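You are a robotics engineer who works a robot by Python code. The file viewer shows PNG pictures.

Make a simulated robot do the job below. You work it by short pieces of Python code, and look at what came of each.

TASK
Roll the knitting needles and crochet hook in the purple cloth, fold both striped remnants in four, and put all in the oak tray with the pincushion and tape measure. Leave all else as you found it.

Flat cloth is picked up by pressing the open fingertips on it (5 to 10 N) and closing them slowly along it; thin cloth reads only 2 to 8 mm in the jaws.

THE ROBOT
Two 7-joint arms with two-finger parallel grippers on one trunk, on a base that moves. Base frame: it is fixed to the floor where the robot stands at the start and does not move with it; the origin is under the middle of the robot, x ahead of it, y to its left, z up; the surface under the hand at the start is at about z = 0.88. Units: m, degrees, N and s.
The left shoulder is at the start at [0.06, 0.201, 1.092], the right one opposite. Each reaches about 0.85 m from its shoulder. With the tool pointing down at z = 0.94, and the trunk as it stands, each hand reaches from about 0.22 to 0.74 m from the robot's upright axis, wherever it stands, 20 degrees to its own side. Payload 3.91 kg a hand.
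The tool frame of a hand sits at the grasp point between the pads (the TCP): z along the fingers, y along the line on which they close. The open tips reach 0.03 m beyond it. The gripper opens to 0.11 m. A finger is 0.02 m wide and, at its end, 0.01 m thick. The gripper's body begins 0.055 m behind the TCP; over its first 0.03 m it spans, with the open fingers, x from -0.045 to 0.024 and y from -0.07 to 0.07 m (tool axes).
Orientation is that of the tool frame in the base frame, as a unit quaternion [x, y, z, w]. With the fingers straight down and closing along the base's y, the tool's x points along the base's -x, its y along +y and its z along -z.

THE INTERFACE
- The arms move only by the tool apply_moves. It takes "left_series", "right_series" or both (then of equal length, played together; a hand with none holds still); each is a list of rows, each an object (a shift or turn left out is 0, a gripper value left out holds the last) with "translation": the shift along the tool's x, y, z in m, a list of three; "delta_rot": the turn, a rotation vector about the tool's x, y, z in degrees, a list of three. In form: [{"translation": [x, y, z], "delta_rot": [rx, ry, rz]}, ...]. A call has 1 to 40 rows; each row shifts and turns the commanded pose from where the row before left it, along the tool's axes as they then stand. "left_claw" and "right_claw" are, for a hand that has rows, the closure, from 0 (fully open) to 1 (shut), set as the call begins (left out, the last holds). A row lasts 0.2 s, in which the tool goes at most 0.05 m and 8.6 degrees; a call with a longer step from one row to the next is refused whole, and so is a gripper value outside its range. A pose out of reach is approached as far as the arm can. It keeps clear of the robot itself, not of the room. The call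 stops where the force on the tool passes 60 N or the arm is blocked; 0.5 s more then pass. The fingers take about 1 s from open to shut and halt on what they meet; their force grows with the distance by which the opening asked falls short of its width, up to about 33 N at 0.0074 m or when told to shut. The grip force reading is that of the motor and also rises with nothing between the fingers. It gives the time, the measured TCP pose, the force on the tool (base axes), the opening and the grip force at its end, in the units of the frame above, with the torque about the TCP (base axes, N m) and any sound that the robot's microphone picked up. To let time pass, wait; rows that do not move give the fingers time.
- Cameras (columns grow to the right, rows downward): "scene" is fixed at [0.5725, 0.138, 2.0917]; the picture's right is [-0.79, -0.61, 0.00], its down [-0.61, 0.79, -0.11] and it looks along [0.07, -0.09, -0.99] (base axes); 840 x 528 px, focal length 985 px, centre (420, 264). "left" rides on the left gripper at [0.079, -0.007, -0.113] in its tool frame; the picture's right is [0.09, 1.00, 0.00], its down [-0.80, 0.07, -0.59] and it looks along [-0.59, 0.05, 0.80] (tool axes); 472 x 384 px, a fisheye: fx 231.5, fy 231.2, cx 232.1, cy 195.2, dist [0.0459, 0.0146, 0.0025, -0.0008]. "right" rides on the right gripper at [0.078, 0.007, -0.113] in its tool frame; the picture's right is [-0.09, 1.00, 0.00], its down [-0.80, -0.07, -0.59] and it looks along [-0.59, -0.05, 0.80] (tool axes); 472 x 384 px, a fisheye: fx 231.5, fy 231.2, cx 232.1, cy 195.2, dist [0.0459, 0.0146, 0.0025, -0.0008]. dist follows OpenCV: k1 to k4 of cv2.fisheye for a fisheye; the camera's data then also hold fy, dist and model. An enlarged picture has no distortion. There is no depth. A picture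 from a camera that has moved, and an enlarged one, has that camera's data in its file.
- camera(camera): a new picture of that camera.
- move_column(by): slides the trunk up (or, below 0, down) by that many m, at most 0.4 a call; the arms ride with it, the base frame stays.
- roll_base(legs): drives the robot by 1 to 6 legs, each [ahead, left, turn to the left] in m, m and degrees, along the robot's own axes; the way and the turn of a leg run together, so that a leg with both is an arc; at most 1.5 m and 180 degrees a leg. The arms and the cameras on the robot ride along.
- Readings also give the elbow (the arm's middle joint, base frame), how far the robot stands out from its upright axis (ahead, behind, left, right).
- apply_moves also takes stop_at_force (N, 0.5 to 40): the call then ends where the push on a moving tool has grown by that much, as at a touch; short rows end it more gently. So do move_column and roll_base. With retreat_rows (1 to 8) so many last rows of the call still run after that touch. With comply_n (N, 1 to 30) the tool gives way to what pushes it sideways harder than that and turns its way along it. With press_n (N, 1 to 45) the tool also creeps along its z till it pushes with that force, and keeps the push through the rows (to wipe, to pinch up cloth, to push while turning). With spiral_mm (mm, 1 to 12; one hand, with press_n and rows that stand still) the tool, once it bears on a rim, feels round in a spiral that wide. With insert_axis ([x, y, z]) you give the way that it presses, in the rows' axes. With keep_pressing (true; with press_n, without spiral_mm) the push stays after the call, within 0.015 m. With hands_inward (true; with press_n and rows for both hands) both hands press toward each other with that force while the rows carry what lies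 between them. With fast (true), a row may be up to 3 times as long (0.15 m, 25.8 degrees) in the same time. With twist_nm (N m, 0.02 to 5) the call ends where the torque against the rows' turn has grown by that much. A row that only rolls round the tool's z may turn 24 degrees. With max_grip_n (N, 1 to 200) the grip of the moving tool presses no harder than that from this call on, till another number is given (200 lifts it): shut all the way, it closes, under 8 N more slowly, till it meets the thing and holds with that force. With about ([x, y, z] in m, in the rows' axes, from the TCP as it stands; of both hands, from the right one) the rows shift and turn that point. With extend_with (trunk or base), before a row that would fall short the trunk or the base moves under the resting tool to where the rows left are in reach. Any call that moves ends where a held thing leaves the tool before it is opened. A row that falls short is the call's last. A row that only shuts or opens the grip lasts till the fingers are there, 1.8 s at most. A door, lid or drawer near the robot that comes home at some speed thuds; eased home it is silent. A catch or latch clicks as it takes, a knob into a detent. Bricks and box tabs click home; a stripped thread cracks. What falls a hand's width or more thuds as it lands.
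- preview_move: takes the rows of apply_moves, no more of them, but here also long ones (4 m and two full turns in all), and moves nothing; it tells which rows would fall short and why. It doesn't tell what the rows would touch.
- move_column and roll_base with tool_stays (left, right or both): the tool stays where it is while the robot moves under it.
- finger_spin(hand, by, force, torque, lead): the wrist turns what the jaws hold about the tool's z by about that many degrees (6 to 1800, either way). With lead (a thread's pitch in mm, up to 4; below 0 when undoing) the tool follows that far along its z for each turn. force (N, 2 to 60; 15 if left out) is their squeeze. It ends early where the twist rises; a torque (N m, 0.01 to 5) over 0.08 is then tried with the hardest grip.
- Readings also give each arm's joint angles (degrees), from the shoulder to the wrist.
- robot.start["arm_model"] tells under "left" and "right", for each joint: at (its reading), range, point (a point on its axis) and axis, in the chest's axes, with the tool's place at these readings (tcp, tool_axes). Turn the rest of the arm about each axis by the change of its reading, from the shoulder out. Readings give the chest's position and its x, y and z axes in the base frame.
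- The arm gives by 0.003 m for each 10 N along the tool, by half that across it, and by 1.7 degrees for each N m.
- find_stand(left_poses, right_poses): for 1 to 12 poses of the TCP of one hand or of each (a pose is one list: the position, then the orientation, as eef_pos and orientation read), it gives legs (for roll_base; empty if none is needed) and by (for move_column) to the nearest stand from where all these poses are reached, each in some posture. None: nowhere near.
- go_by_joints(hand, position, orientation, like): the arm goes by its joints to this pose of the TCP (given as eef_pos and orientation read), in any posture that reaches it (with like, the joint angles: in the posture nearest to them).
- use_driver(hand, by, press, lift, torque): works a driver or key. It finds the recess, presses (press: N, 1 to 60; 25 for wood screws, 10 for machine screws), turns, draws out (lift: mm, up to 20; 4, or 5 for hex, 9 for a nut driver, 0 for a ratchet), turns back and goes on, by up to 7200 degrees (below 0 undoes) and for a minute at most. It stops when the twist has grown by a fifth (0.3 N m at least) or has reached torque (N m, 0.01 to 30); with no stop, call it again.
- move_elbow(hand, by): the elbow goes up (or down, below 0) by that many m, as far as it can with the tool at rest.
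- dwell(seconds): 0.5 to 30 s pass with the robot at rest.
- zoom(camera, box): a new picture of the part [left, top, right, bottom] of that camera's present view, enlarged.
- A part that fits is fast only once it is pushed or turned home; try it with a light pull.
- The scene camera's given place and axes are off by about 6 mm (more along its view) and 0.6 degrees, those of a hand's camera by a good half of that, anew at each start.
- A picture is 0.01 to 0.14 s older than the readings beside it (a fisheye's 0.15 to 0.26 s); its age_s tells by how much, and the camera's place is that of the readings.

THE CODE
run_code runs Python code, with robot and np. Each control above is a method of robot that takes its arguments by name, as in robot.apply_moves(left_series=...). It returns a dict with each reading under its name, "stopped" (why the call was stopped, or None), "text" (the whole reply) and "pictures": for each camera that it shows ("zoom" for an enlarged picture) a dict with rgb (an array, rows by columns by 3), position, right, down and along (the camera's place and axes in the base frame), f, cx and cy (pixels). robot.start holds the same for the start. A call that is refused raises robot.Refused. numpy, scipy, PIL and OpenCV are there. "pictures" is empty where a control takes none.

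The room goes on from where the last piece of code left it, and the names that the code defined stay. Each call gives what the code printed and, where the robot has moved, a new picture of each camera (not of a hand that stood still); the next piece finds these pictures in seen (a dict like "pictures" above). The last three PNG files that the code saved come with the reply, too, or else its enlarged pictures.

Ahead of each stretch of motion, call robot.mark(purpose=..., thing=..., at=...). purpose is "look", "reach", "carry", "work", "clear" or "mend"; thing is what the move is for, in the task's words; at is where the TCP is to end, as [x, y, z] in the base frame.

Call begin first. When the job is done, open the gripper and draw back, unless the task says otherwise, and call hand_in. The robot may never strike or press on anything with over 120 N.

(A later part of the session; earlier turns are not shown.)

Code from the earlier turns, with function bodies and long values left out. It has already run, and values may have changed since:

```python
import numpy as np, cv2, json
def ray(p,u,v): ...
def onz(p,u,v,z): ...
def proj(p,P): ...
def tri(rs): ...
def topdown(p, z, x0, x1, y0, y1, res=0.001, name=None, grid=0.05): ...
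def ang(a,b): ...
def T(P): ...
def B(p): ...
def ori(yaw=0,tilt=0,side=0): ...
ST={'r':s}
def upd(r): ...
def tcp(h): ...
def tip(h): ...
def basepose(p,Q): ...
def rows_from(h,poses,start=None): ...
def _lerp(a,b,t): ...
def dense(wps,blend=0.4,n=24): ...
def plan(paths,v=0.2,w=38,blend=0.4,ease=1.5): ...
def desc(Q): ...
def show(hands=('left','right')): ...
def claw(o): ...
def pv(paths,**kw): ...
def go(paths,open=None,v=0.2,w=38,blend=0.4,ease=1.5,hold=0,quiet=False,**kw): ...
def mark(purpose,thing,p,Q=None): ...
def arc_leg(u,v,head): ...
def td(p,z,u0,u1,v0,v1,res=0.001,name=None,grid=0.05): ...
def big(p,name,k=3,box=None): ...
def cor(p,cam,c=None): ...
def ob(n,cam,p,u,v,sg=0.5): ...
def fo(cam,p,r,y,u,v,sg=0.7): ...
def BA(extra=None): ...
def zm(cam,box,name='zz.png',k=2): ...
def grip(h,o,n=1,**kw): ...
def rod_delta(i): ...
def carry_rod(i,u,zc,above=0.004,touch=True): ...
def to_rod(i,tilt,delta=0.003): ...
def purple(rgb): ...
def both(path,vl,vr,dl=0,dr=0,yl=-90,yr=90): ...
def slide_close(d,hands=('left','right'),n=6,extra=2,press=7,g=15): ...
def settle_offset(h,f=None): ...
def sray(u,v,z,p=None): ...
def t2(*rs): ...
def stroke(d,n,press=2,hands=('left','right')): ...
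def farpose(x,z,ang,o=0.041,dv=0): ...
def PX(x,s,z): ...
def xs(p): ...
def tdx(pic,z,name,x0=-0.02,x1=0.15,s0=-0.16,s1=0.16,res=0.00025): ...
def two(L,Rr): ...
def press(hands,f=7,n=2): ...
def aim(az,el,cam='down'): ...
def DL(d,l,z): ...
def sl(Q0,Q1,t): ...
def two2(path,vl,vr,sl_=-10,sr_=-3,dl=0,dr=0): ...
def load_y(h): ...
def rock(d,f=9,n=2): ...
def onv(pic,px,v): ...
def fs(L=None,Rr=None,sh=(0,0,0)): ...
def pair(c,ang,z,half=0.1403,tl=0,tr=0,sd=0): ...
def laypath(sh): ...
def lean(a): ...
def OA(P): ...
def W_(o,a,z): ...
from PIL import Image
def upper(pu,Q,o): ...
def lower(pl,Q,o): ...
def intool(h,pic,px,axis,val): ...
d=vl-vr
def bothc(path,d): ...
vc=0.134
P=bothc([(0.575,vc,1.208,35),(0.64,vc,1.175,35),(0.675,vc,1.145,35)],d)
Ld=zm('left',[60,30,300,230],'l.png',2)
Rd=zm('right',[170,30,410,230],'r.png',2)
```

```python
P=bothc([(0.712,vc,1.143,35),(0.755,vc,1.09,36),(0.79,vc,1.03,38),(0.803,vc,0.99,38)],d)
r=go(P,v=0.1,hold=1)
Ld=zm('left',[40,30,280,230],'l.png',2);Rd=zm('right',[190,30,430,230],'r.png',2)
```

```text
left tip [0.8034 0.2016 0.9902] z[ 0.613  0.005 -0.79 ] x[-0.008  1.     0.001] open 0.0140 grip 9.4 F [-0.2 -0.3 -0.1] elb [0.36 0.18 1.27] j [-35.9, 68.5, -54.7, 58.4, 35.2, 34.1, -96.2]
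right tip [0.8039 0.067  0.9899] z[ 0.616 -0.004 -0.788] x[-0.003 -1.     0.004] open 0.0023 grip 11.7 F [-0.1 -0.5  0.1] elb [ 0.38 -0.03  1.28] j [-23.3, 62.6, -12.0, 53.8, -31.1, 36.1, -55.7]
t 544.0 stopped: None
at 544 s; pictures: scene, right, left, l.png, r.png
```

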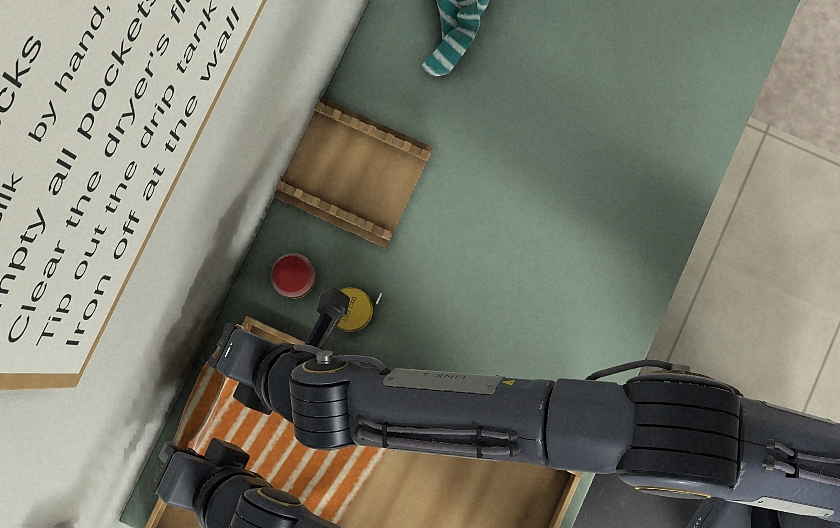

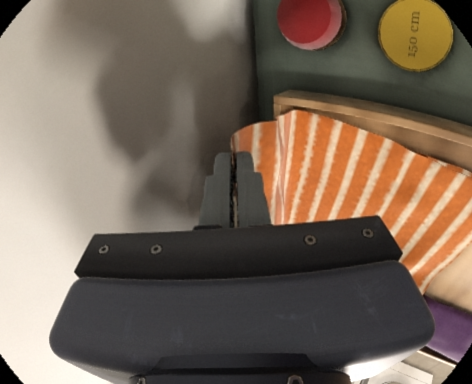

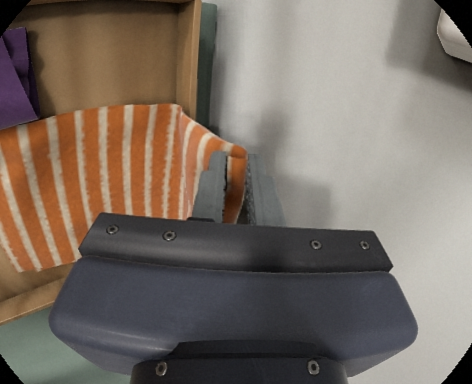

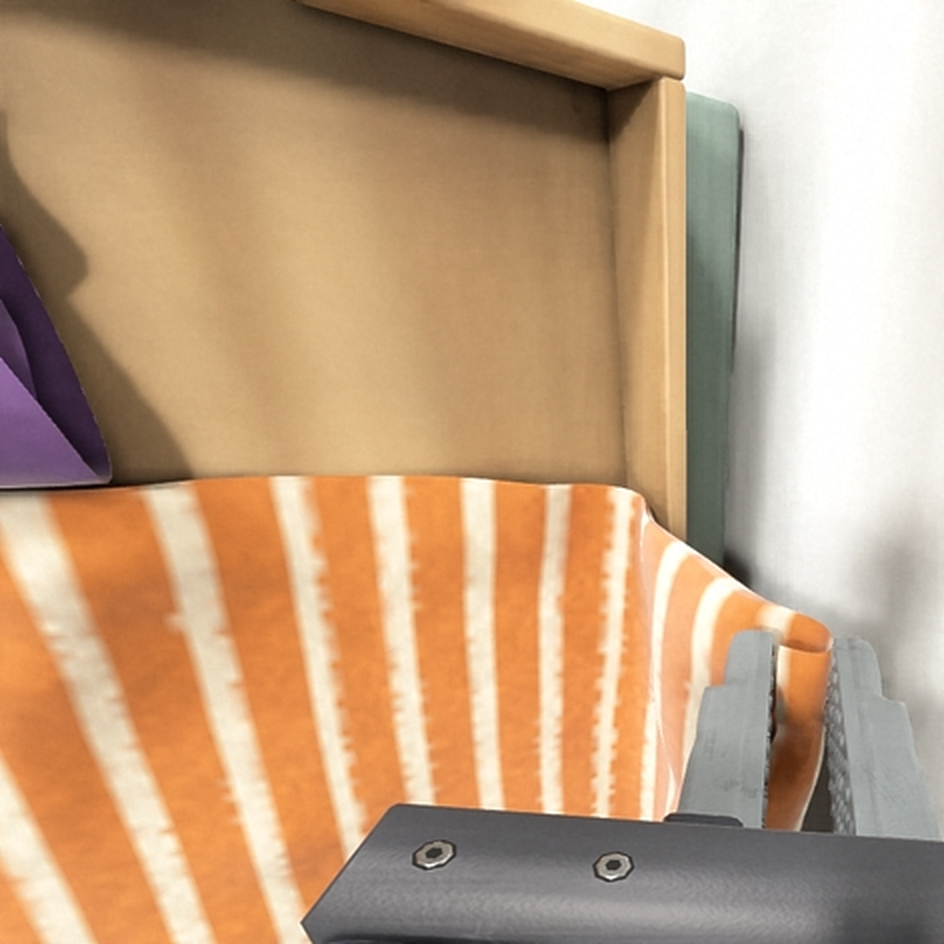

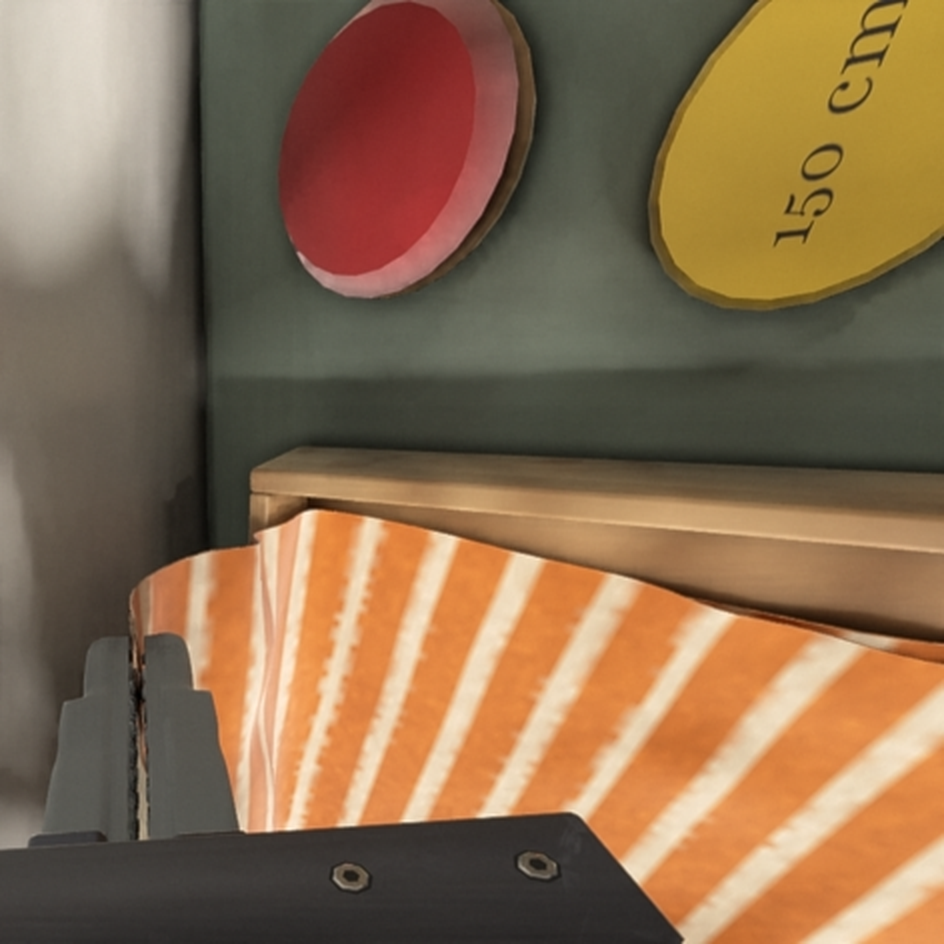

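```python
L=robot.camera(camera='left')['pictures']['left'];Rr=robot.camera(camera='right')['pictures']['right'];S=robot.camera(camera='scene')['pictures']['scene']
a=td(cor(L,'left'),0.892,0.54,0.84,0.02,0.28,0.0005,grid=0.02);b=td(cor(Rr,'right'),0.892,0.54,0.84,0.02,0.28,0.0005,grid=0.02);c=td(cor(S,'scene'),0.892,0.54,0.84,0.02,0.28,0.0005,grid=0.02)
Image.fromarray(np.hstack([a,b,c])).save('td.png')
```

```text
at 544 s; pictures: td.png
```

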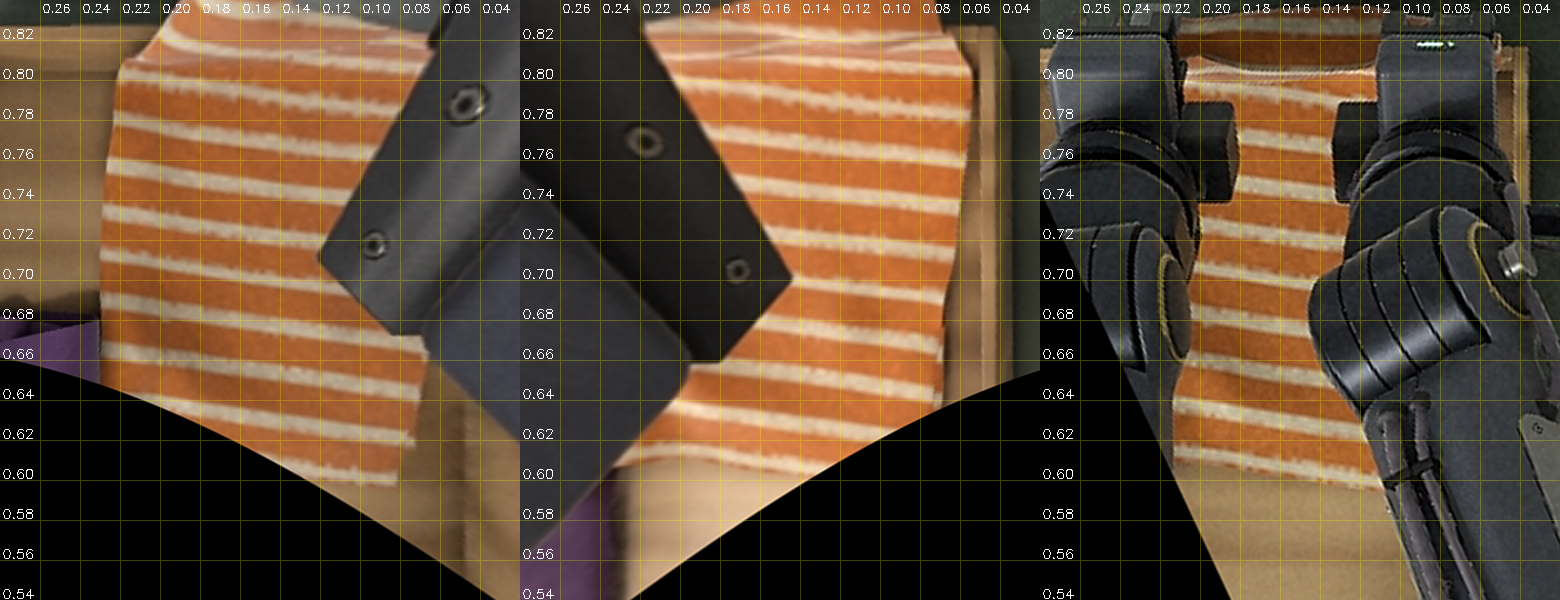

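```python
def two(path):
    "rows: (ul,vl,ur,vr,z,tilt,yaw)"
    return {'left':[([ul,vl,z],ori(-90+yw,t)) for ul,vl,ur,vr,z,t,yw in path],'right':[([ur,vr,z],ori(90+yw,t)) for ul,vl,ur,vr,z,t,yw in path]}
P=two([(0.75,0.207,0.743,0.075,0.972,38,-2),(0.685,0.213,0.67,0.082,0.952,38,-5),(0.640,0.217,0.620,0.086,0.920,38,-6)])
pv(P,v=0.1)
mark('work','orange striped remnant',[0.613,0.086,0.907],ori(84,38))
r=go(P,v=0.1,hold=2)
def three(z,u0,u1,v0,v1,res=0.0005,name='td.png',cams=('left','right','scene')):
    ims=[td(cor(robot.camera(camera=c)['pictures'][c],c),z,u0,u1,v0,v1,res,grid=0.02) for c in cams]
    Image.fromarray(np.hstack(ims)).save(name)
three(0.893,0.54,0.84,0.02,0.28)
Ld=zm('left',[130,80,330,240],'l.png',2);Rd=zm('right',[140,80,340,240],'r.png',2)
```

```text
rows 12 every row is in reach
left tip [0.6392 0.2179 0.92  ] z[ 0.615 -0.002 -0.788] x[0.084 0.994 0.064] open 0.0139 grip 9.9 F [ 0.1 -0.1  0. ] elb [0.3  0.22 1.35] j [-41.8, 51.3, -39.0, 104.5, 30.8, -0.4, -110.3]
right tip [0.6205 0.0855 0.9196] z[ 0.618  0.001 -0.786] x[-0.082 -0.994 -0.066] open 0.0023 grip 11.8 F [ 0.  -0.4  0.4] elb [0.27 0.06 1.34] j [-54.2, 57.9, -40.7, 102.2, -34.4, 4.1, -20.4]
t 547.1 stopped: None
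at 547 s; pictures: scene, right, left, td.png, l.png, r.png
```

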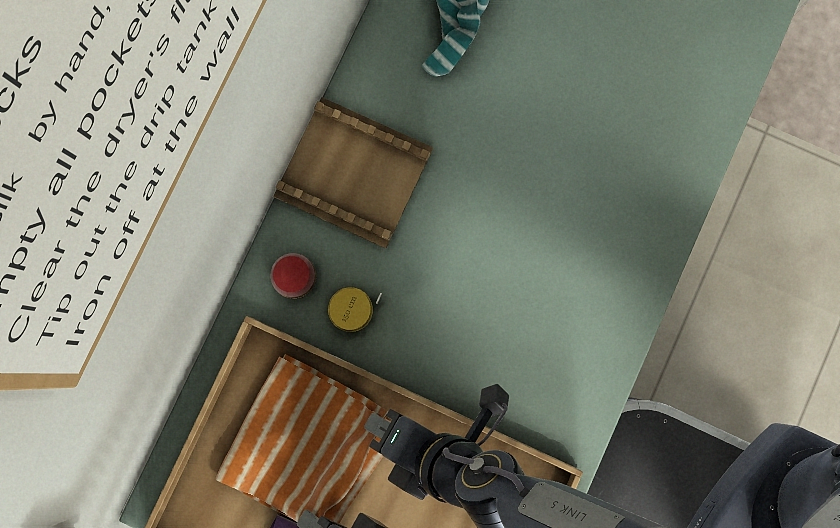

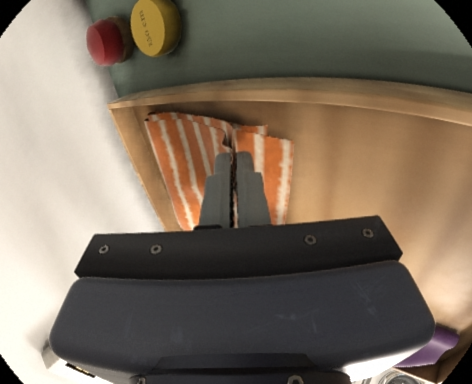

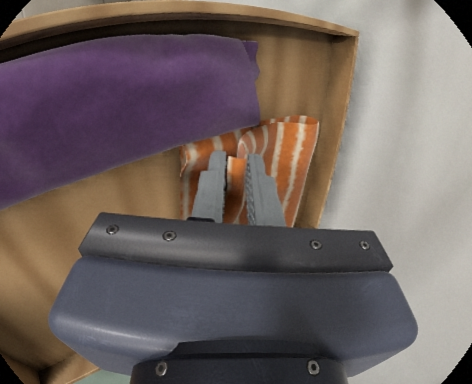

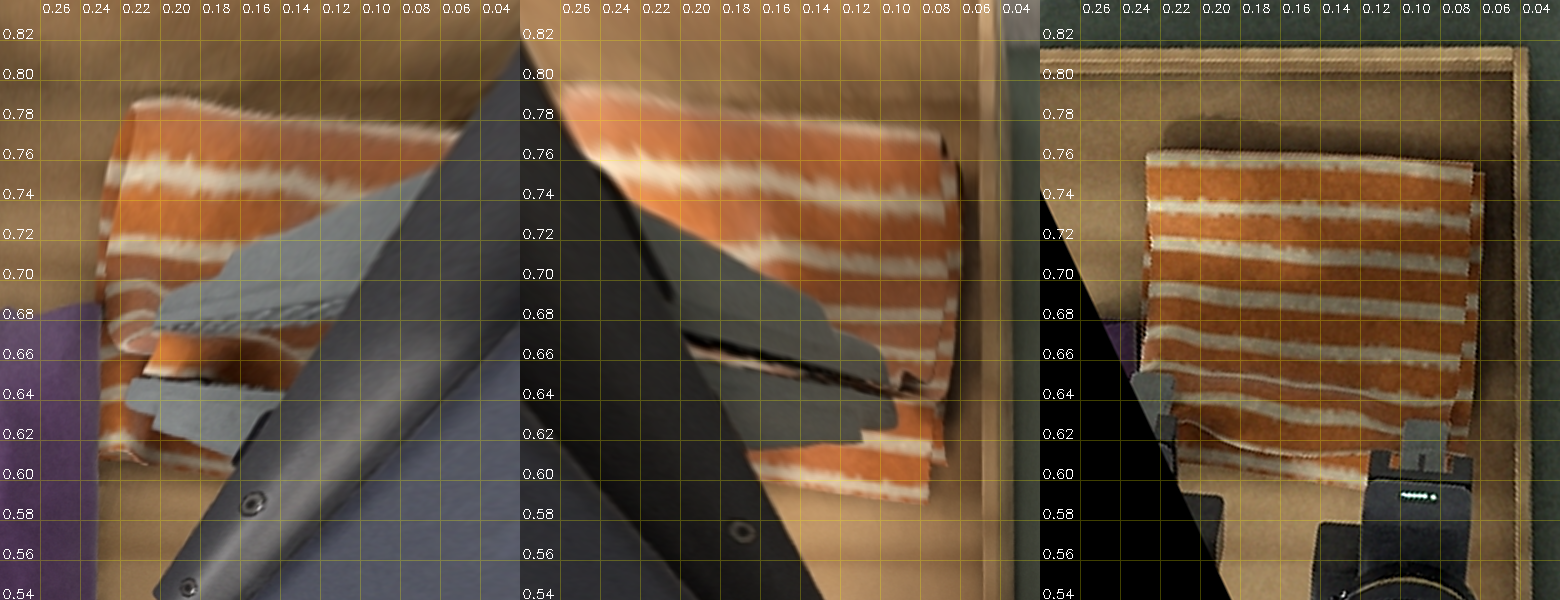

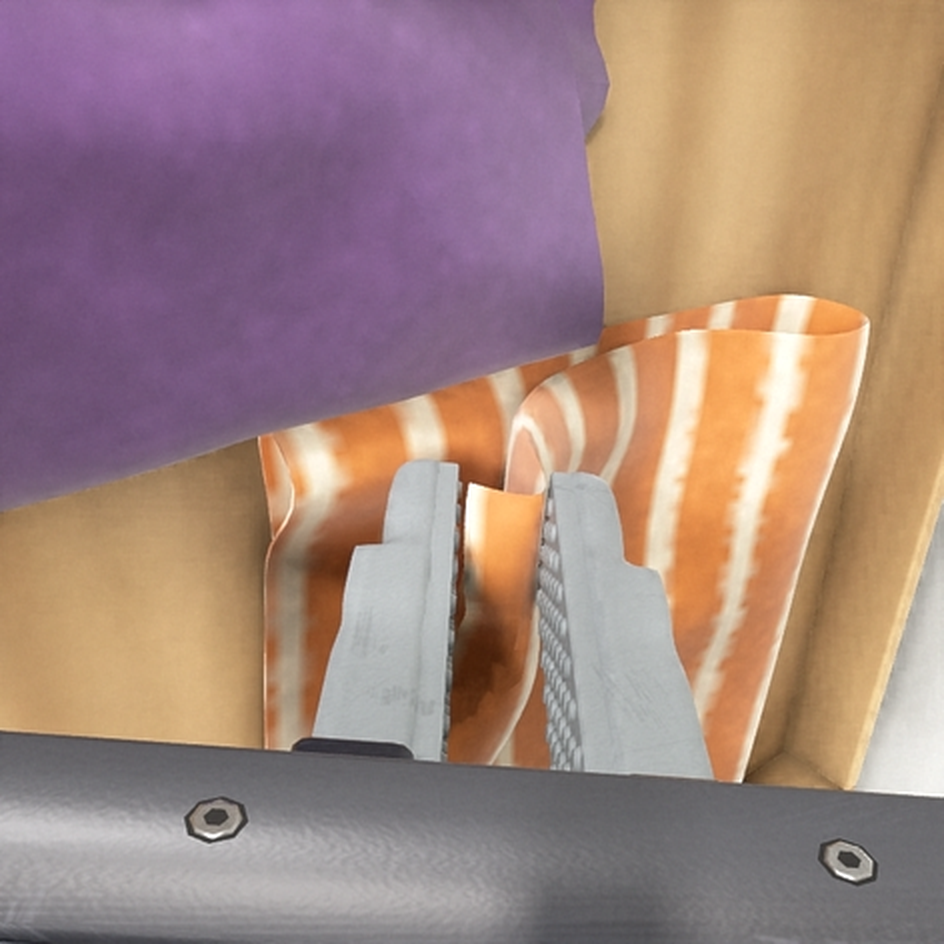

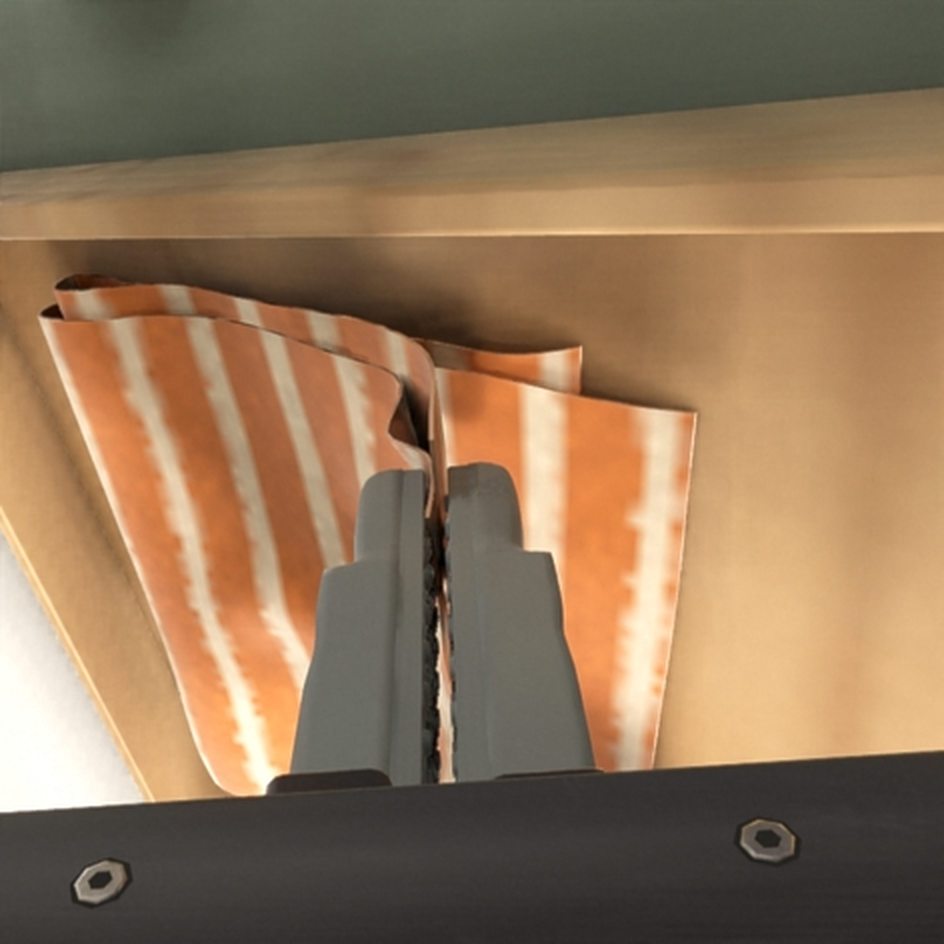

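```python
r=go(two([(0.634,0.217,0.615,0.086,0.909,38,-6)]),v=0.05,quiet=True)
mark('clear','orange striped remnant',[0.565,0.091,0.955],ori(84,38))
a={'left_series':[dict(translation=[0,0,0])]*2,'right_series':[dict(translation=[0,0,0])]*2,'left_claw':claw(0.026),'right_claw':claw(0.016)}
r=upd(robot.apply_moves(**a,max_grip_n=30));show()
r=go(two([(0.612,0.219,0.595,0.088,0.917,38,-6),(0.585,0.221,0.568,0.090,0.955,38,-6)]),v=0.08,hold=2)
three(0.895,0.54,0.84,0.02,0.28)
Ld=zm('left',[170,70,370,230],'l.png',2);Rd=zm('right',[100,70,300,230],'r.png',2)
```

```text
left tip [0.6349 0.2175 0.909 ] z[ 0.619  0.002 -0.785] x[0.081 0.994 0.067] open 0.0259 grip 0.1 F [ 0.1 -0.2 -0.1] elb [0.31 0.22 1.35] j [-40.5, 51.9, -37.0, 105.7, 30.4, -3.4, -110.1]
right tip [0.6145 0.0861 0.909 ] z[ 0.618  0.001 -0.786] x[-0.082 -0.994 -0.066] open 0.0163 grip 0.0 F [ 0.2 -0.6  0. ] elb [0.27 0.08 1.34] j [-55.4, 59.8, -42.1, 103.3, -33.6, 1.9, -19.3]
t 549.1 stopped: None
left tip [0.5848 0.2207 0.9555] z[ 0.613 -0.    -0.79 ] x[0.082 0.995 0.063] open 0.0259 grip 0.1 F [ 0.1 -0.1 -0.2] elb [0.25 0.22 1.39] j [-52.6, 43.7, -46.3, 115.2, 30.2, 0.1, -108.9]
right tip [0.568  0.0901 0.9549] z[ 0.61  -0.002 -0.792] x[-0.081 -0.995 -0.06 ] open 0.0163 grip 0.0 F [-0.3 -0.7 -0.1] elb [0.22 0.06 1.38] j [-63.8, 50.7, -44.0, 110.8, -33.8, 7.2, -19.5]
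t 551.0 stopped: None
at 551 s; pictures: scene, right, left, td.png, l.png, r.png
```

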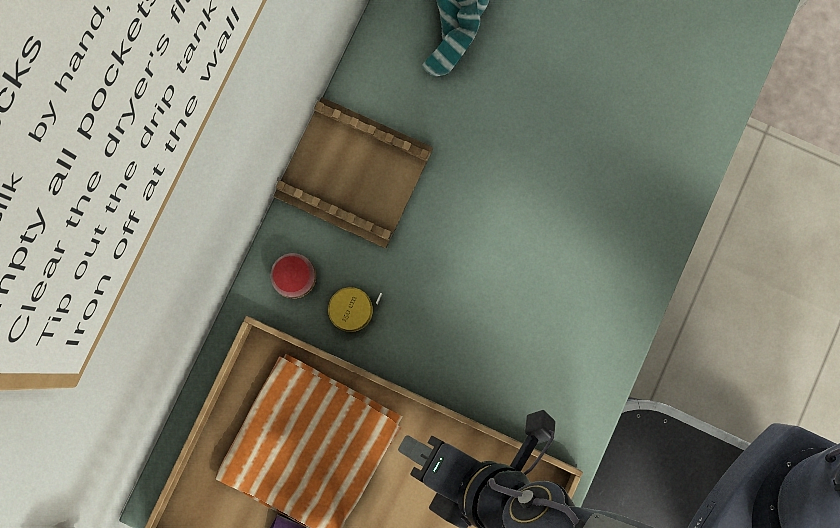

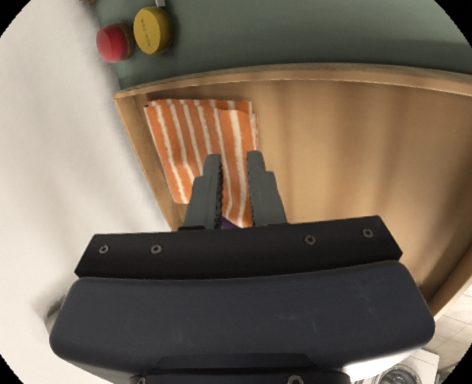

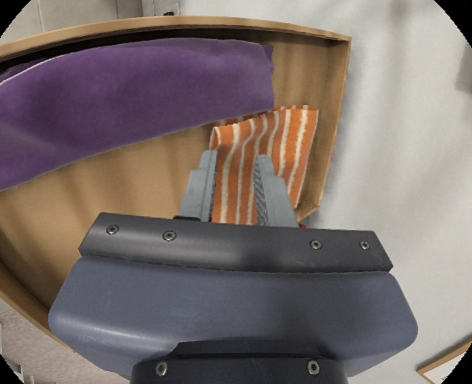

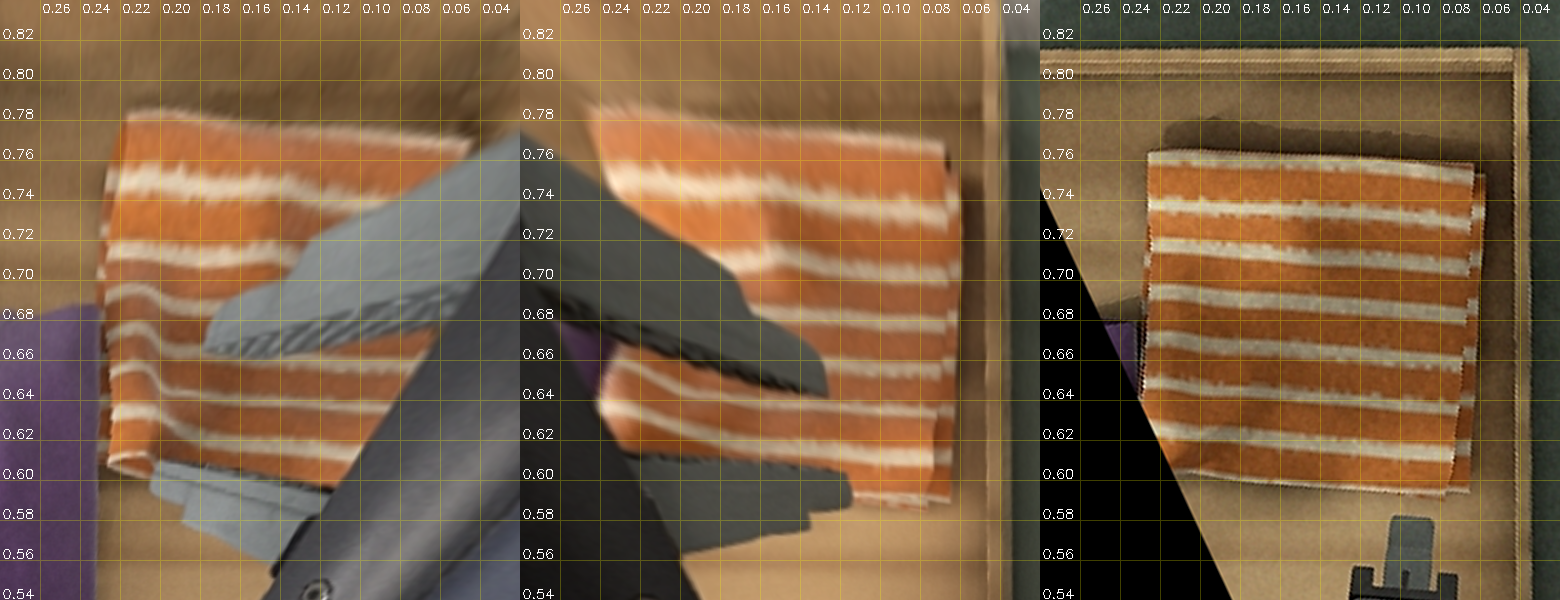

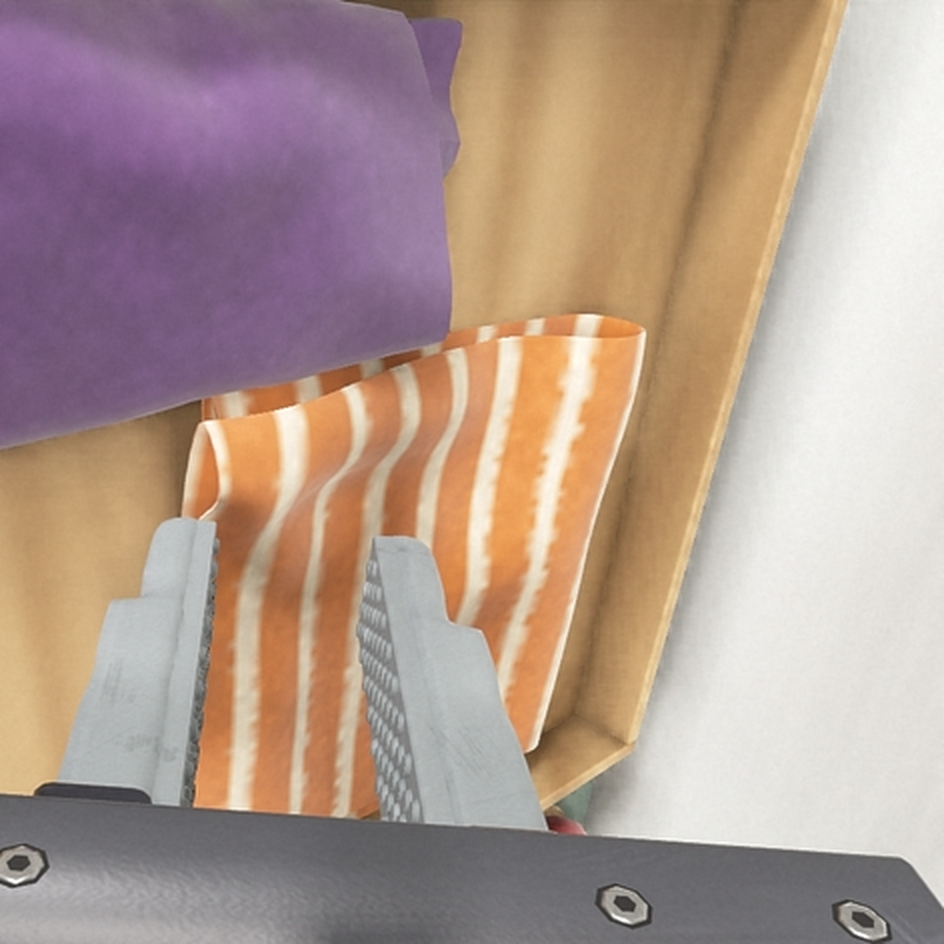

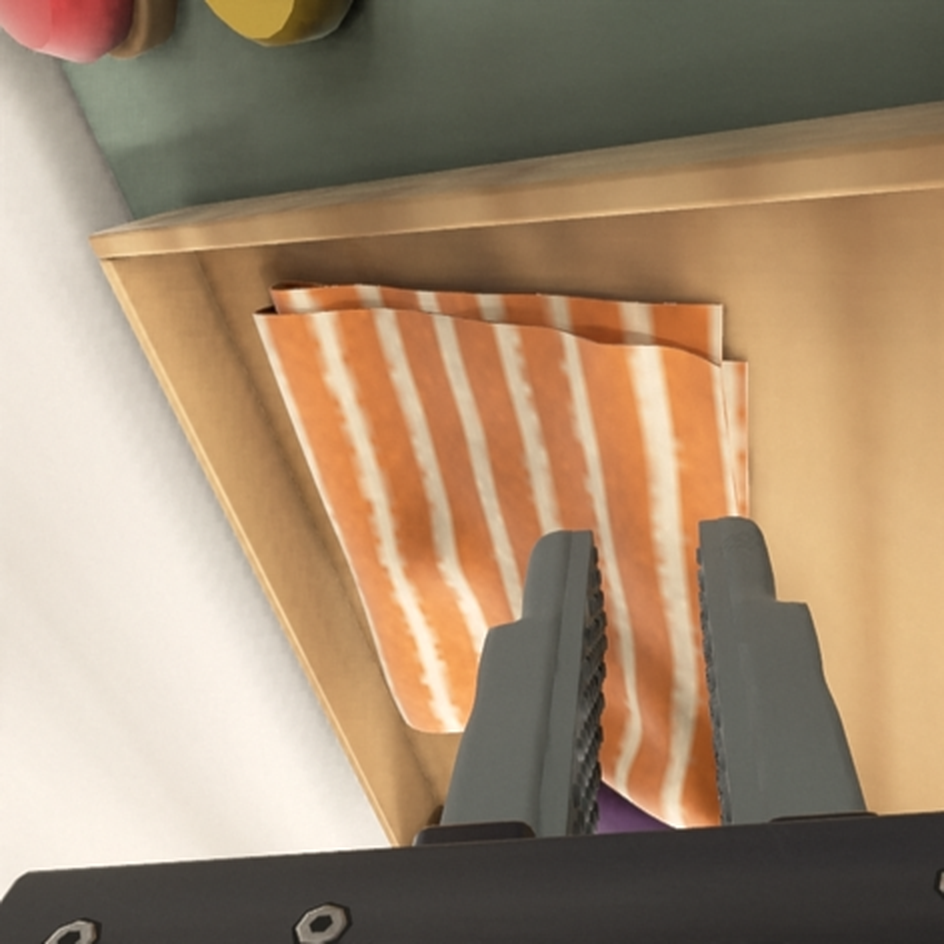

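```python
P={'left':[([0.575,0.20,1.0],ori(-93,30)),([0.58,0.12,1.07],ori(-90,18))],'right':[([0.56,0.06,1.0],ori(87,30)),([0.58,-0.08,1.07],ori(90,18))]}
pv(P)
mark('reach','teal striped remnant',[0.645,-0.21,1.07],ori(-90,18))
r=go(P,v=0.2,open={'left':0.04,'right':0.04},quiet=True)
r=upd(robot.roll_base(legs=[arc_leg(0.11,-0.22,12.7)]));show()
Ld=zm('left',[130,60,400,260],'l.png',2);Rd=zm('right',[60,20,300,220],'r.png',2)
```

```text
rows 7 every row is in reach
left tip [ 0.6443 -0.21    1.0693] z[ 0.31  -0.002 -0.951] x[ 0.001  1.    -0.002] open 0.0399 grip 0.0 F [ 0.1 -0.1 -0.2] elb [ 0.26 -0.2   1.36] j [-70.0, 55.6, -69.8, 83.7, 31.5, 58.8, -88.1]
right tip [ 0.6448 -0.4112  1.0696] z[ 0.314  0.004 -0.95 ] x[ 0.004 -1.    -0.002] open 0.0403 grip 0.1 F [-0.3 -0.3  0. ] elb [ 0.29 -0.48  1.41] j [-25.6, 22.4, -19.0, 93.3, -18.7, 50.8, -74.5]
t 556.1 stopped: None
at 556 s; pictures: scene, right, left, l.png, r.png
```

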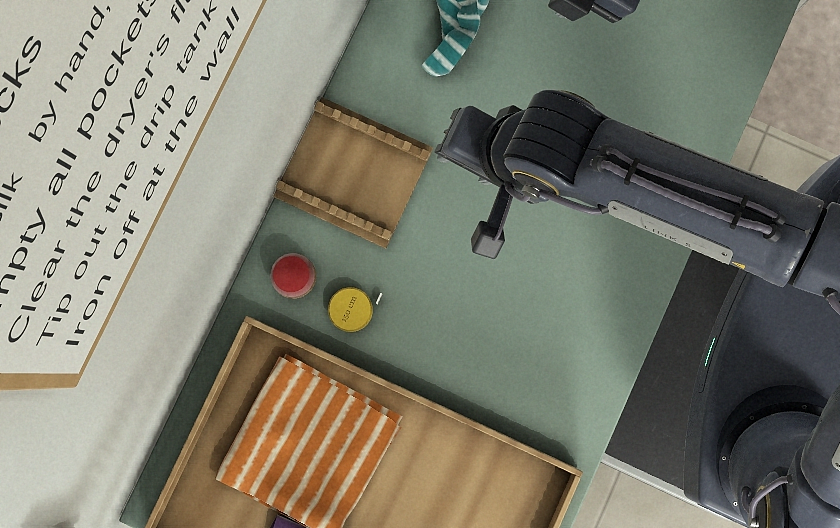

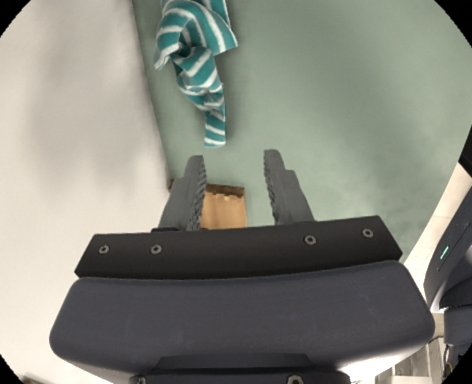

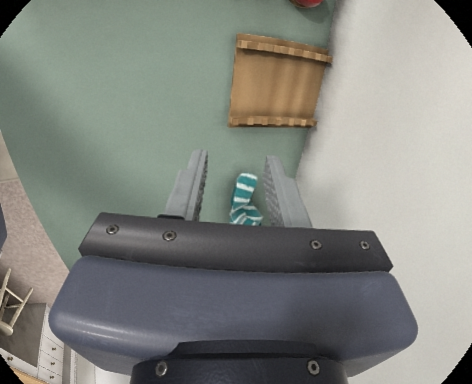

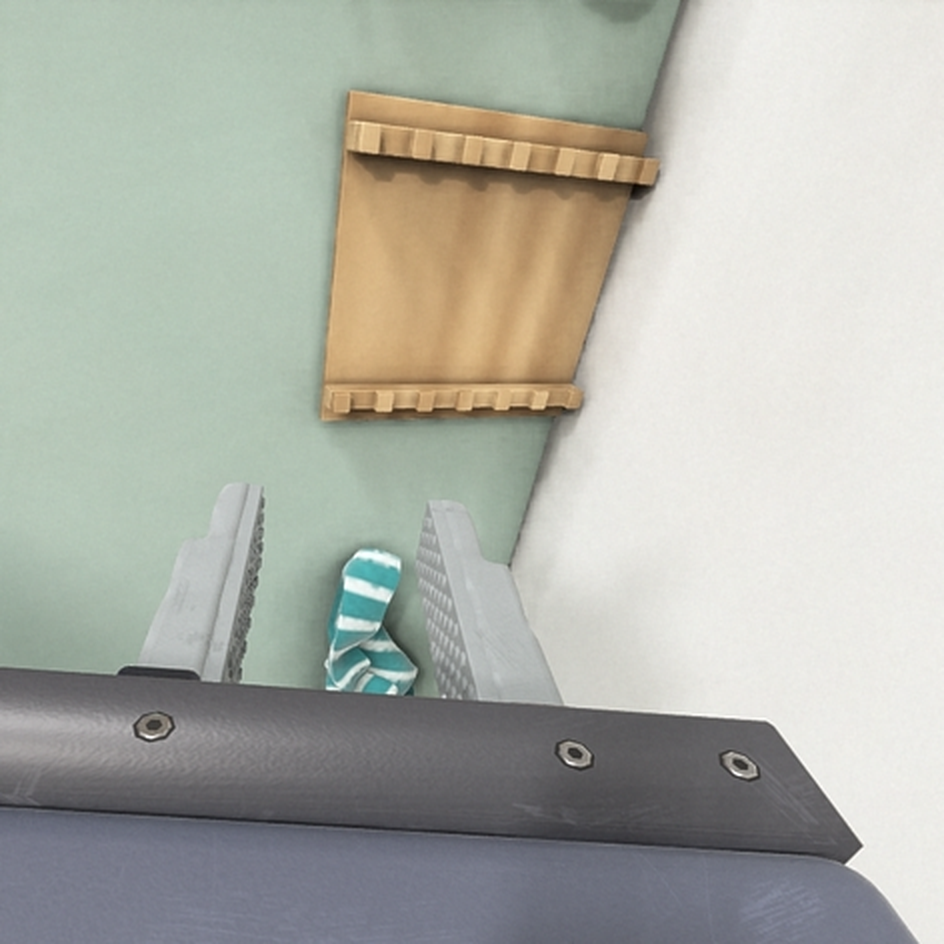

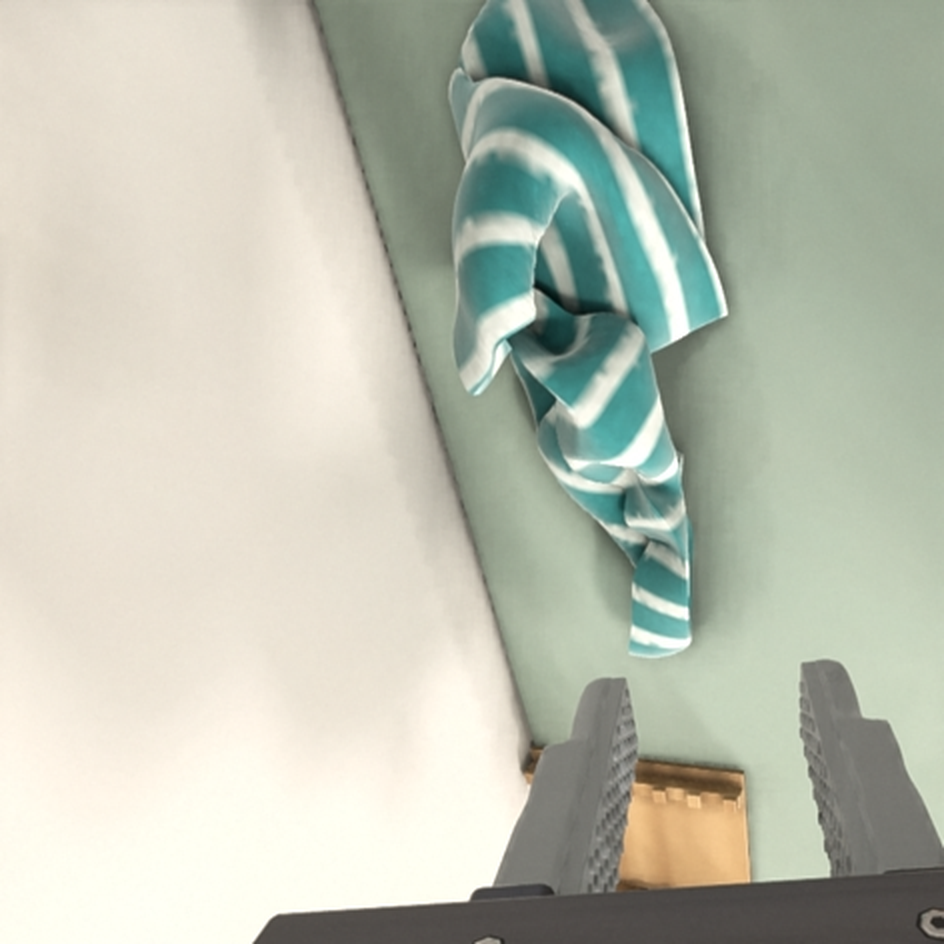

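```python
R2=zm('right',[140,0,260,100],'r.png',2);R3=zm('right',[160,70,250,160],'r3.png',2);Sd=zm('scene',[400,0,510,90],'s2.png',1)
print(T(onz(cor(Rd,'right'),727/2,316/2,0.885)),T(onz(cor(Rd,'right'),630/2,654/2,0.90)))
```

```text
[ 0.692  -0.4828  0.885 ] [ 0.7548 -0.3357  0.9   ]
at 556 s; pictures: r.png, r3.png, s2.png
```

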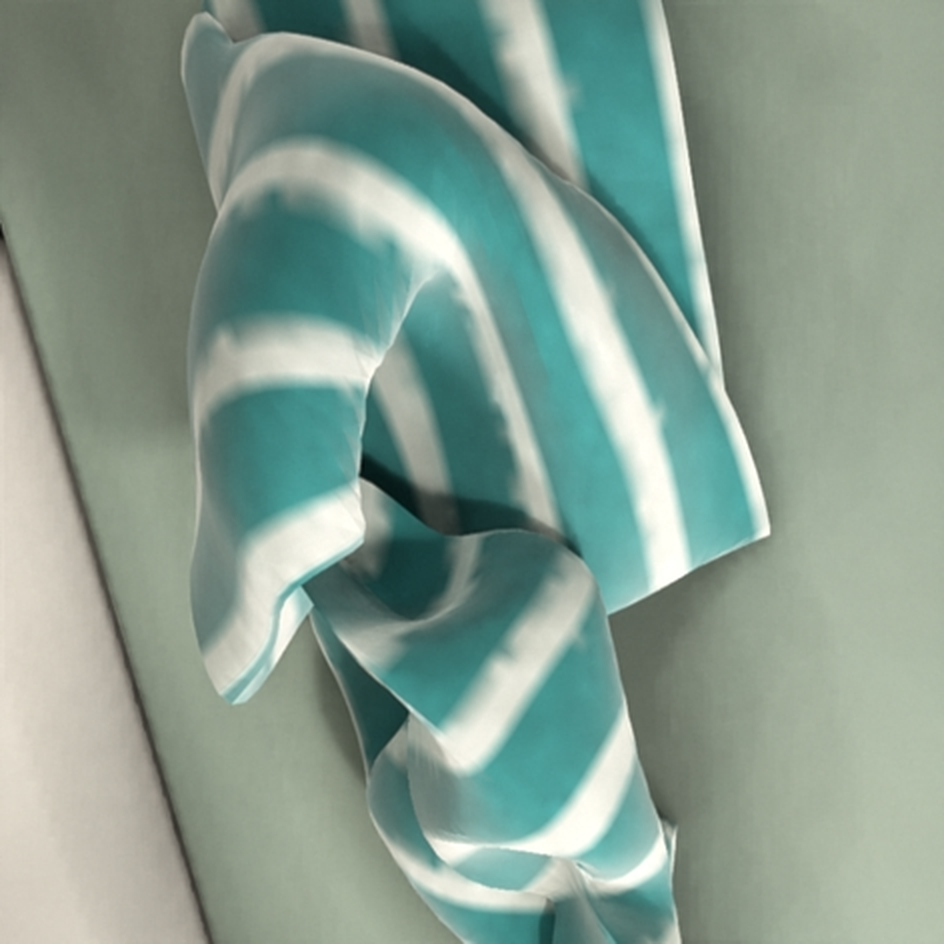

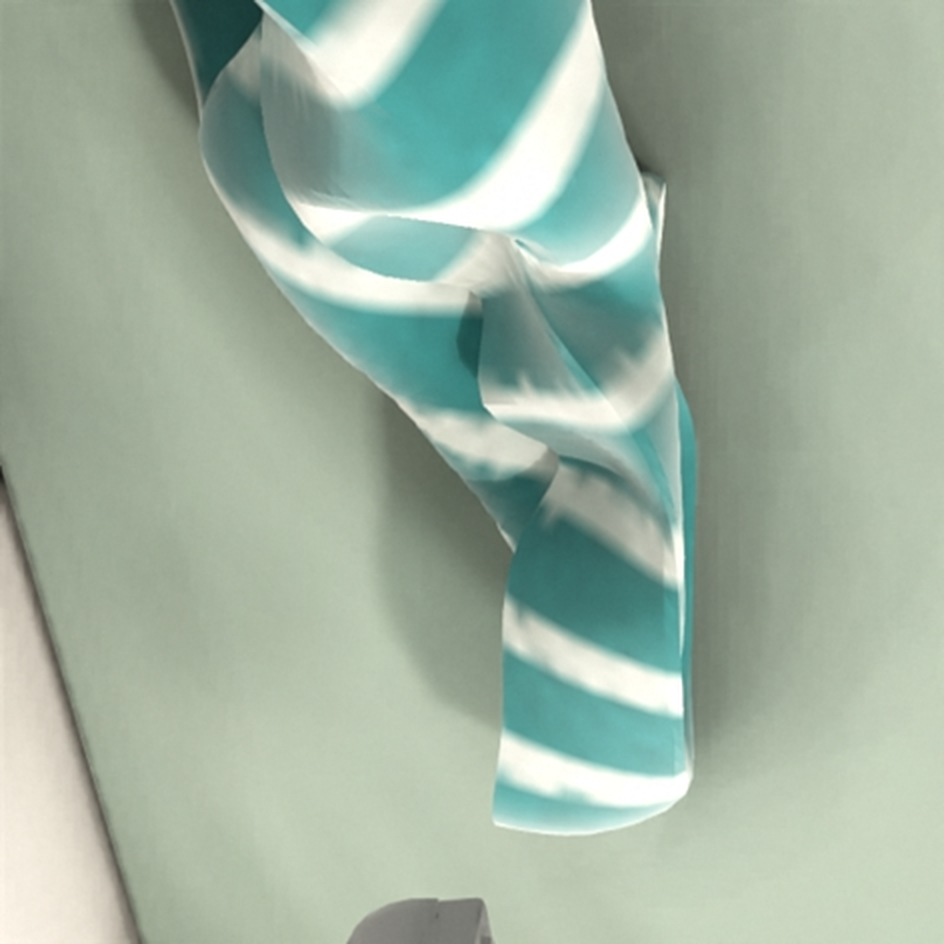

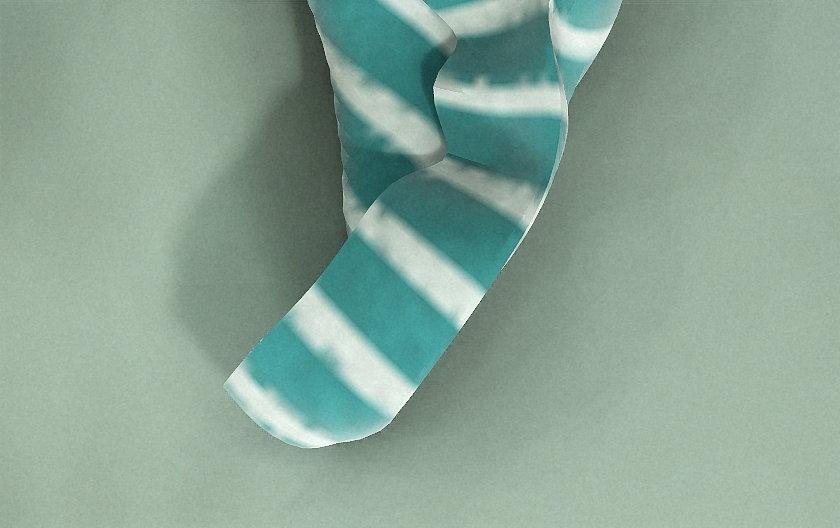

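```python
Bp=B(np.array([0.692,-0.483,0.89]))
c=[]
for k,v_ in list(globals().items()):
    items=[]
    if isinstance(v_,dict) and 'rgb' in v_: items=[(k,v_)]
    elif isinstance(v_,dict) and 'pictures' in v_ and isinstance(v_['pictures'],dict): items=[(k+'.'+kk,vv) for kk,vv in v_['pictures'].items()]
    for n,p in items:
        try:
            uv=proj(p,Bp[None])[0];H,W=p['rgb'].shape[:2]
            dd=Bp-np.array(p['position'])
            if 0<uv[0]<W and 0<uv[1]<H and dd@np.array(p['along'])>0: c.append((n,np.round(T(np.array(p['position'])),2),np.round(uv),round(np.linalg.norm(dd)/p['f']*1000,2)))
        except Exception as e: pass
for x in c: print(x)
print(t2(ray(cor(R3,'right'),495/2,822/2),ray(cor(Sd,'scene'),224,385)))
print(t2(ray(cor(R3,'right'),690/2,780/2),ray(cor(Sd,'scene'),390,425)))
```

```text
('L', array([0.71, 0.28, 1.1 ]), array([161., 366.]), np.float64(3.41))
('zl', array([ 0.63, -0.07,  1.48]), array([447., 110.]), np.float64(1.87))
('zt', array([ 0.52, -0.35,  1.17]), array([190., 177.]), np.float64(0.6))
('zo0', array([ 0.54, -0.4 ,  1.19]), array([389., 455.]), np.float64(0.92))
('zt0', array([ 0.54, -0.4 ,  1.19]), array([189., 170.]), np.float64(0.66))
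('zt1', array([ 0.52, -0.35,  1.17]), array([192., 177.]), np.float64(0.59))
('pl_', array([ 0.69, -0.31,  1.09]), array([422.,  33.]), np.float64(1.13))
('pr_', array([ 0.39, -0.27,  1.09]), array([153., 271.]), np.float64(1.8))
('Rd', array([ 0.59, -0.49,  1.2 ]), array([360., 161.]), np.float64(1.01))
('Ld', array([ 0.59, -0.13,  1.2 ]), array([142., 362.]), np.float64(1.51))
('R2', array([ 0.59, -0.49,  1.2 ]), array([377., 275.]), np.float64(0.48))
(array([ 0.7555, -0.3346,  0.8975]), [0.0009, 0.0009])
(array([ 0.7201, -0.3425,  0.8928]), [0.0005, 0.0005])
at 556 s; pictures: none, as the robot has not moved
```

```python
ims=[]
for n in ['zt','zt0','pl_']:
    p=globals()[n];print(n,p['rgb'].shape)
    Image.fromarray(p['rgb']).resize((p['rgb'].shape[1]*2,p['rgb'].shape[0]*2),Image.LANCZOS).save(n+'.png')
```

```text
zt (472, 472, 3)
zt0 (472, 472, 3)
pl_ (384, 472, 3)
at 556 s; pictures: zt.png, zt0.png, pl_.png
```

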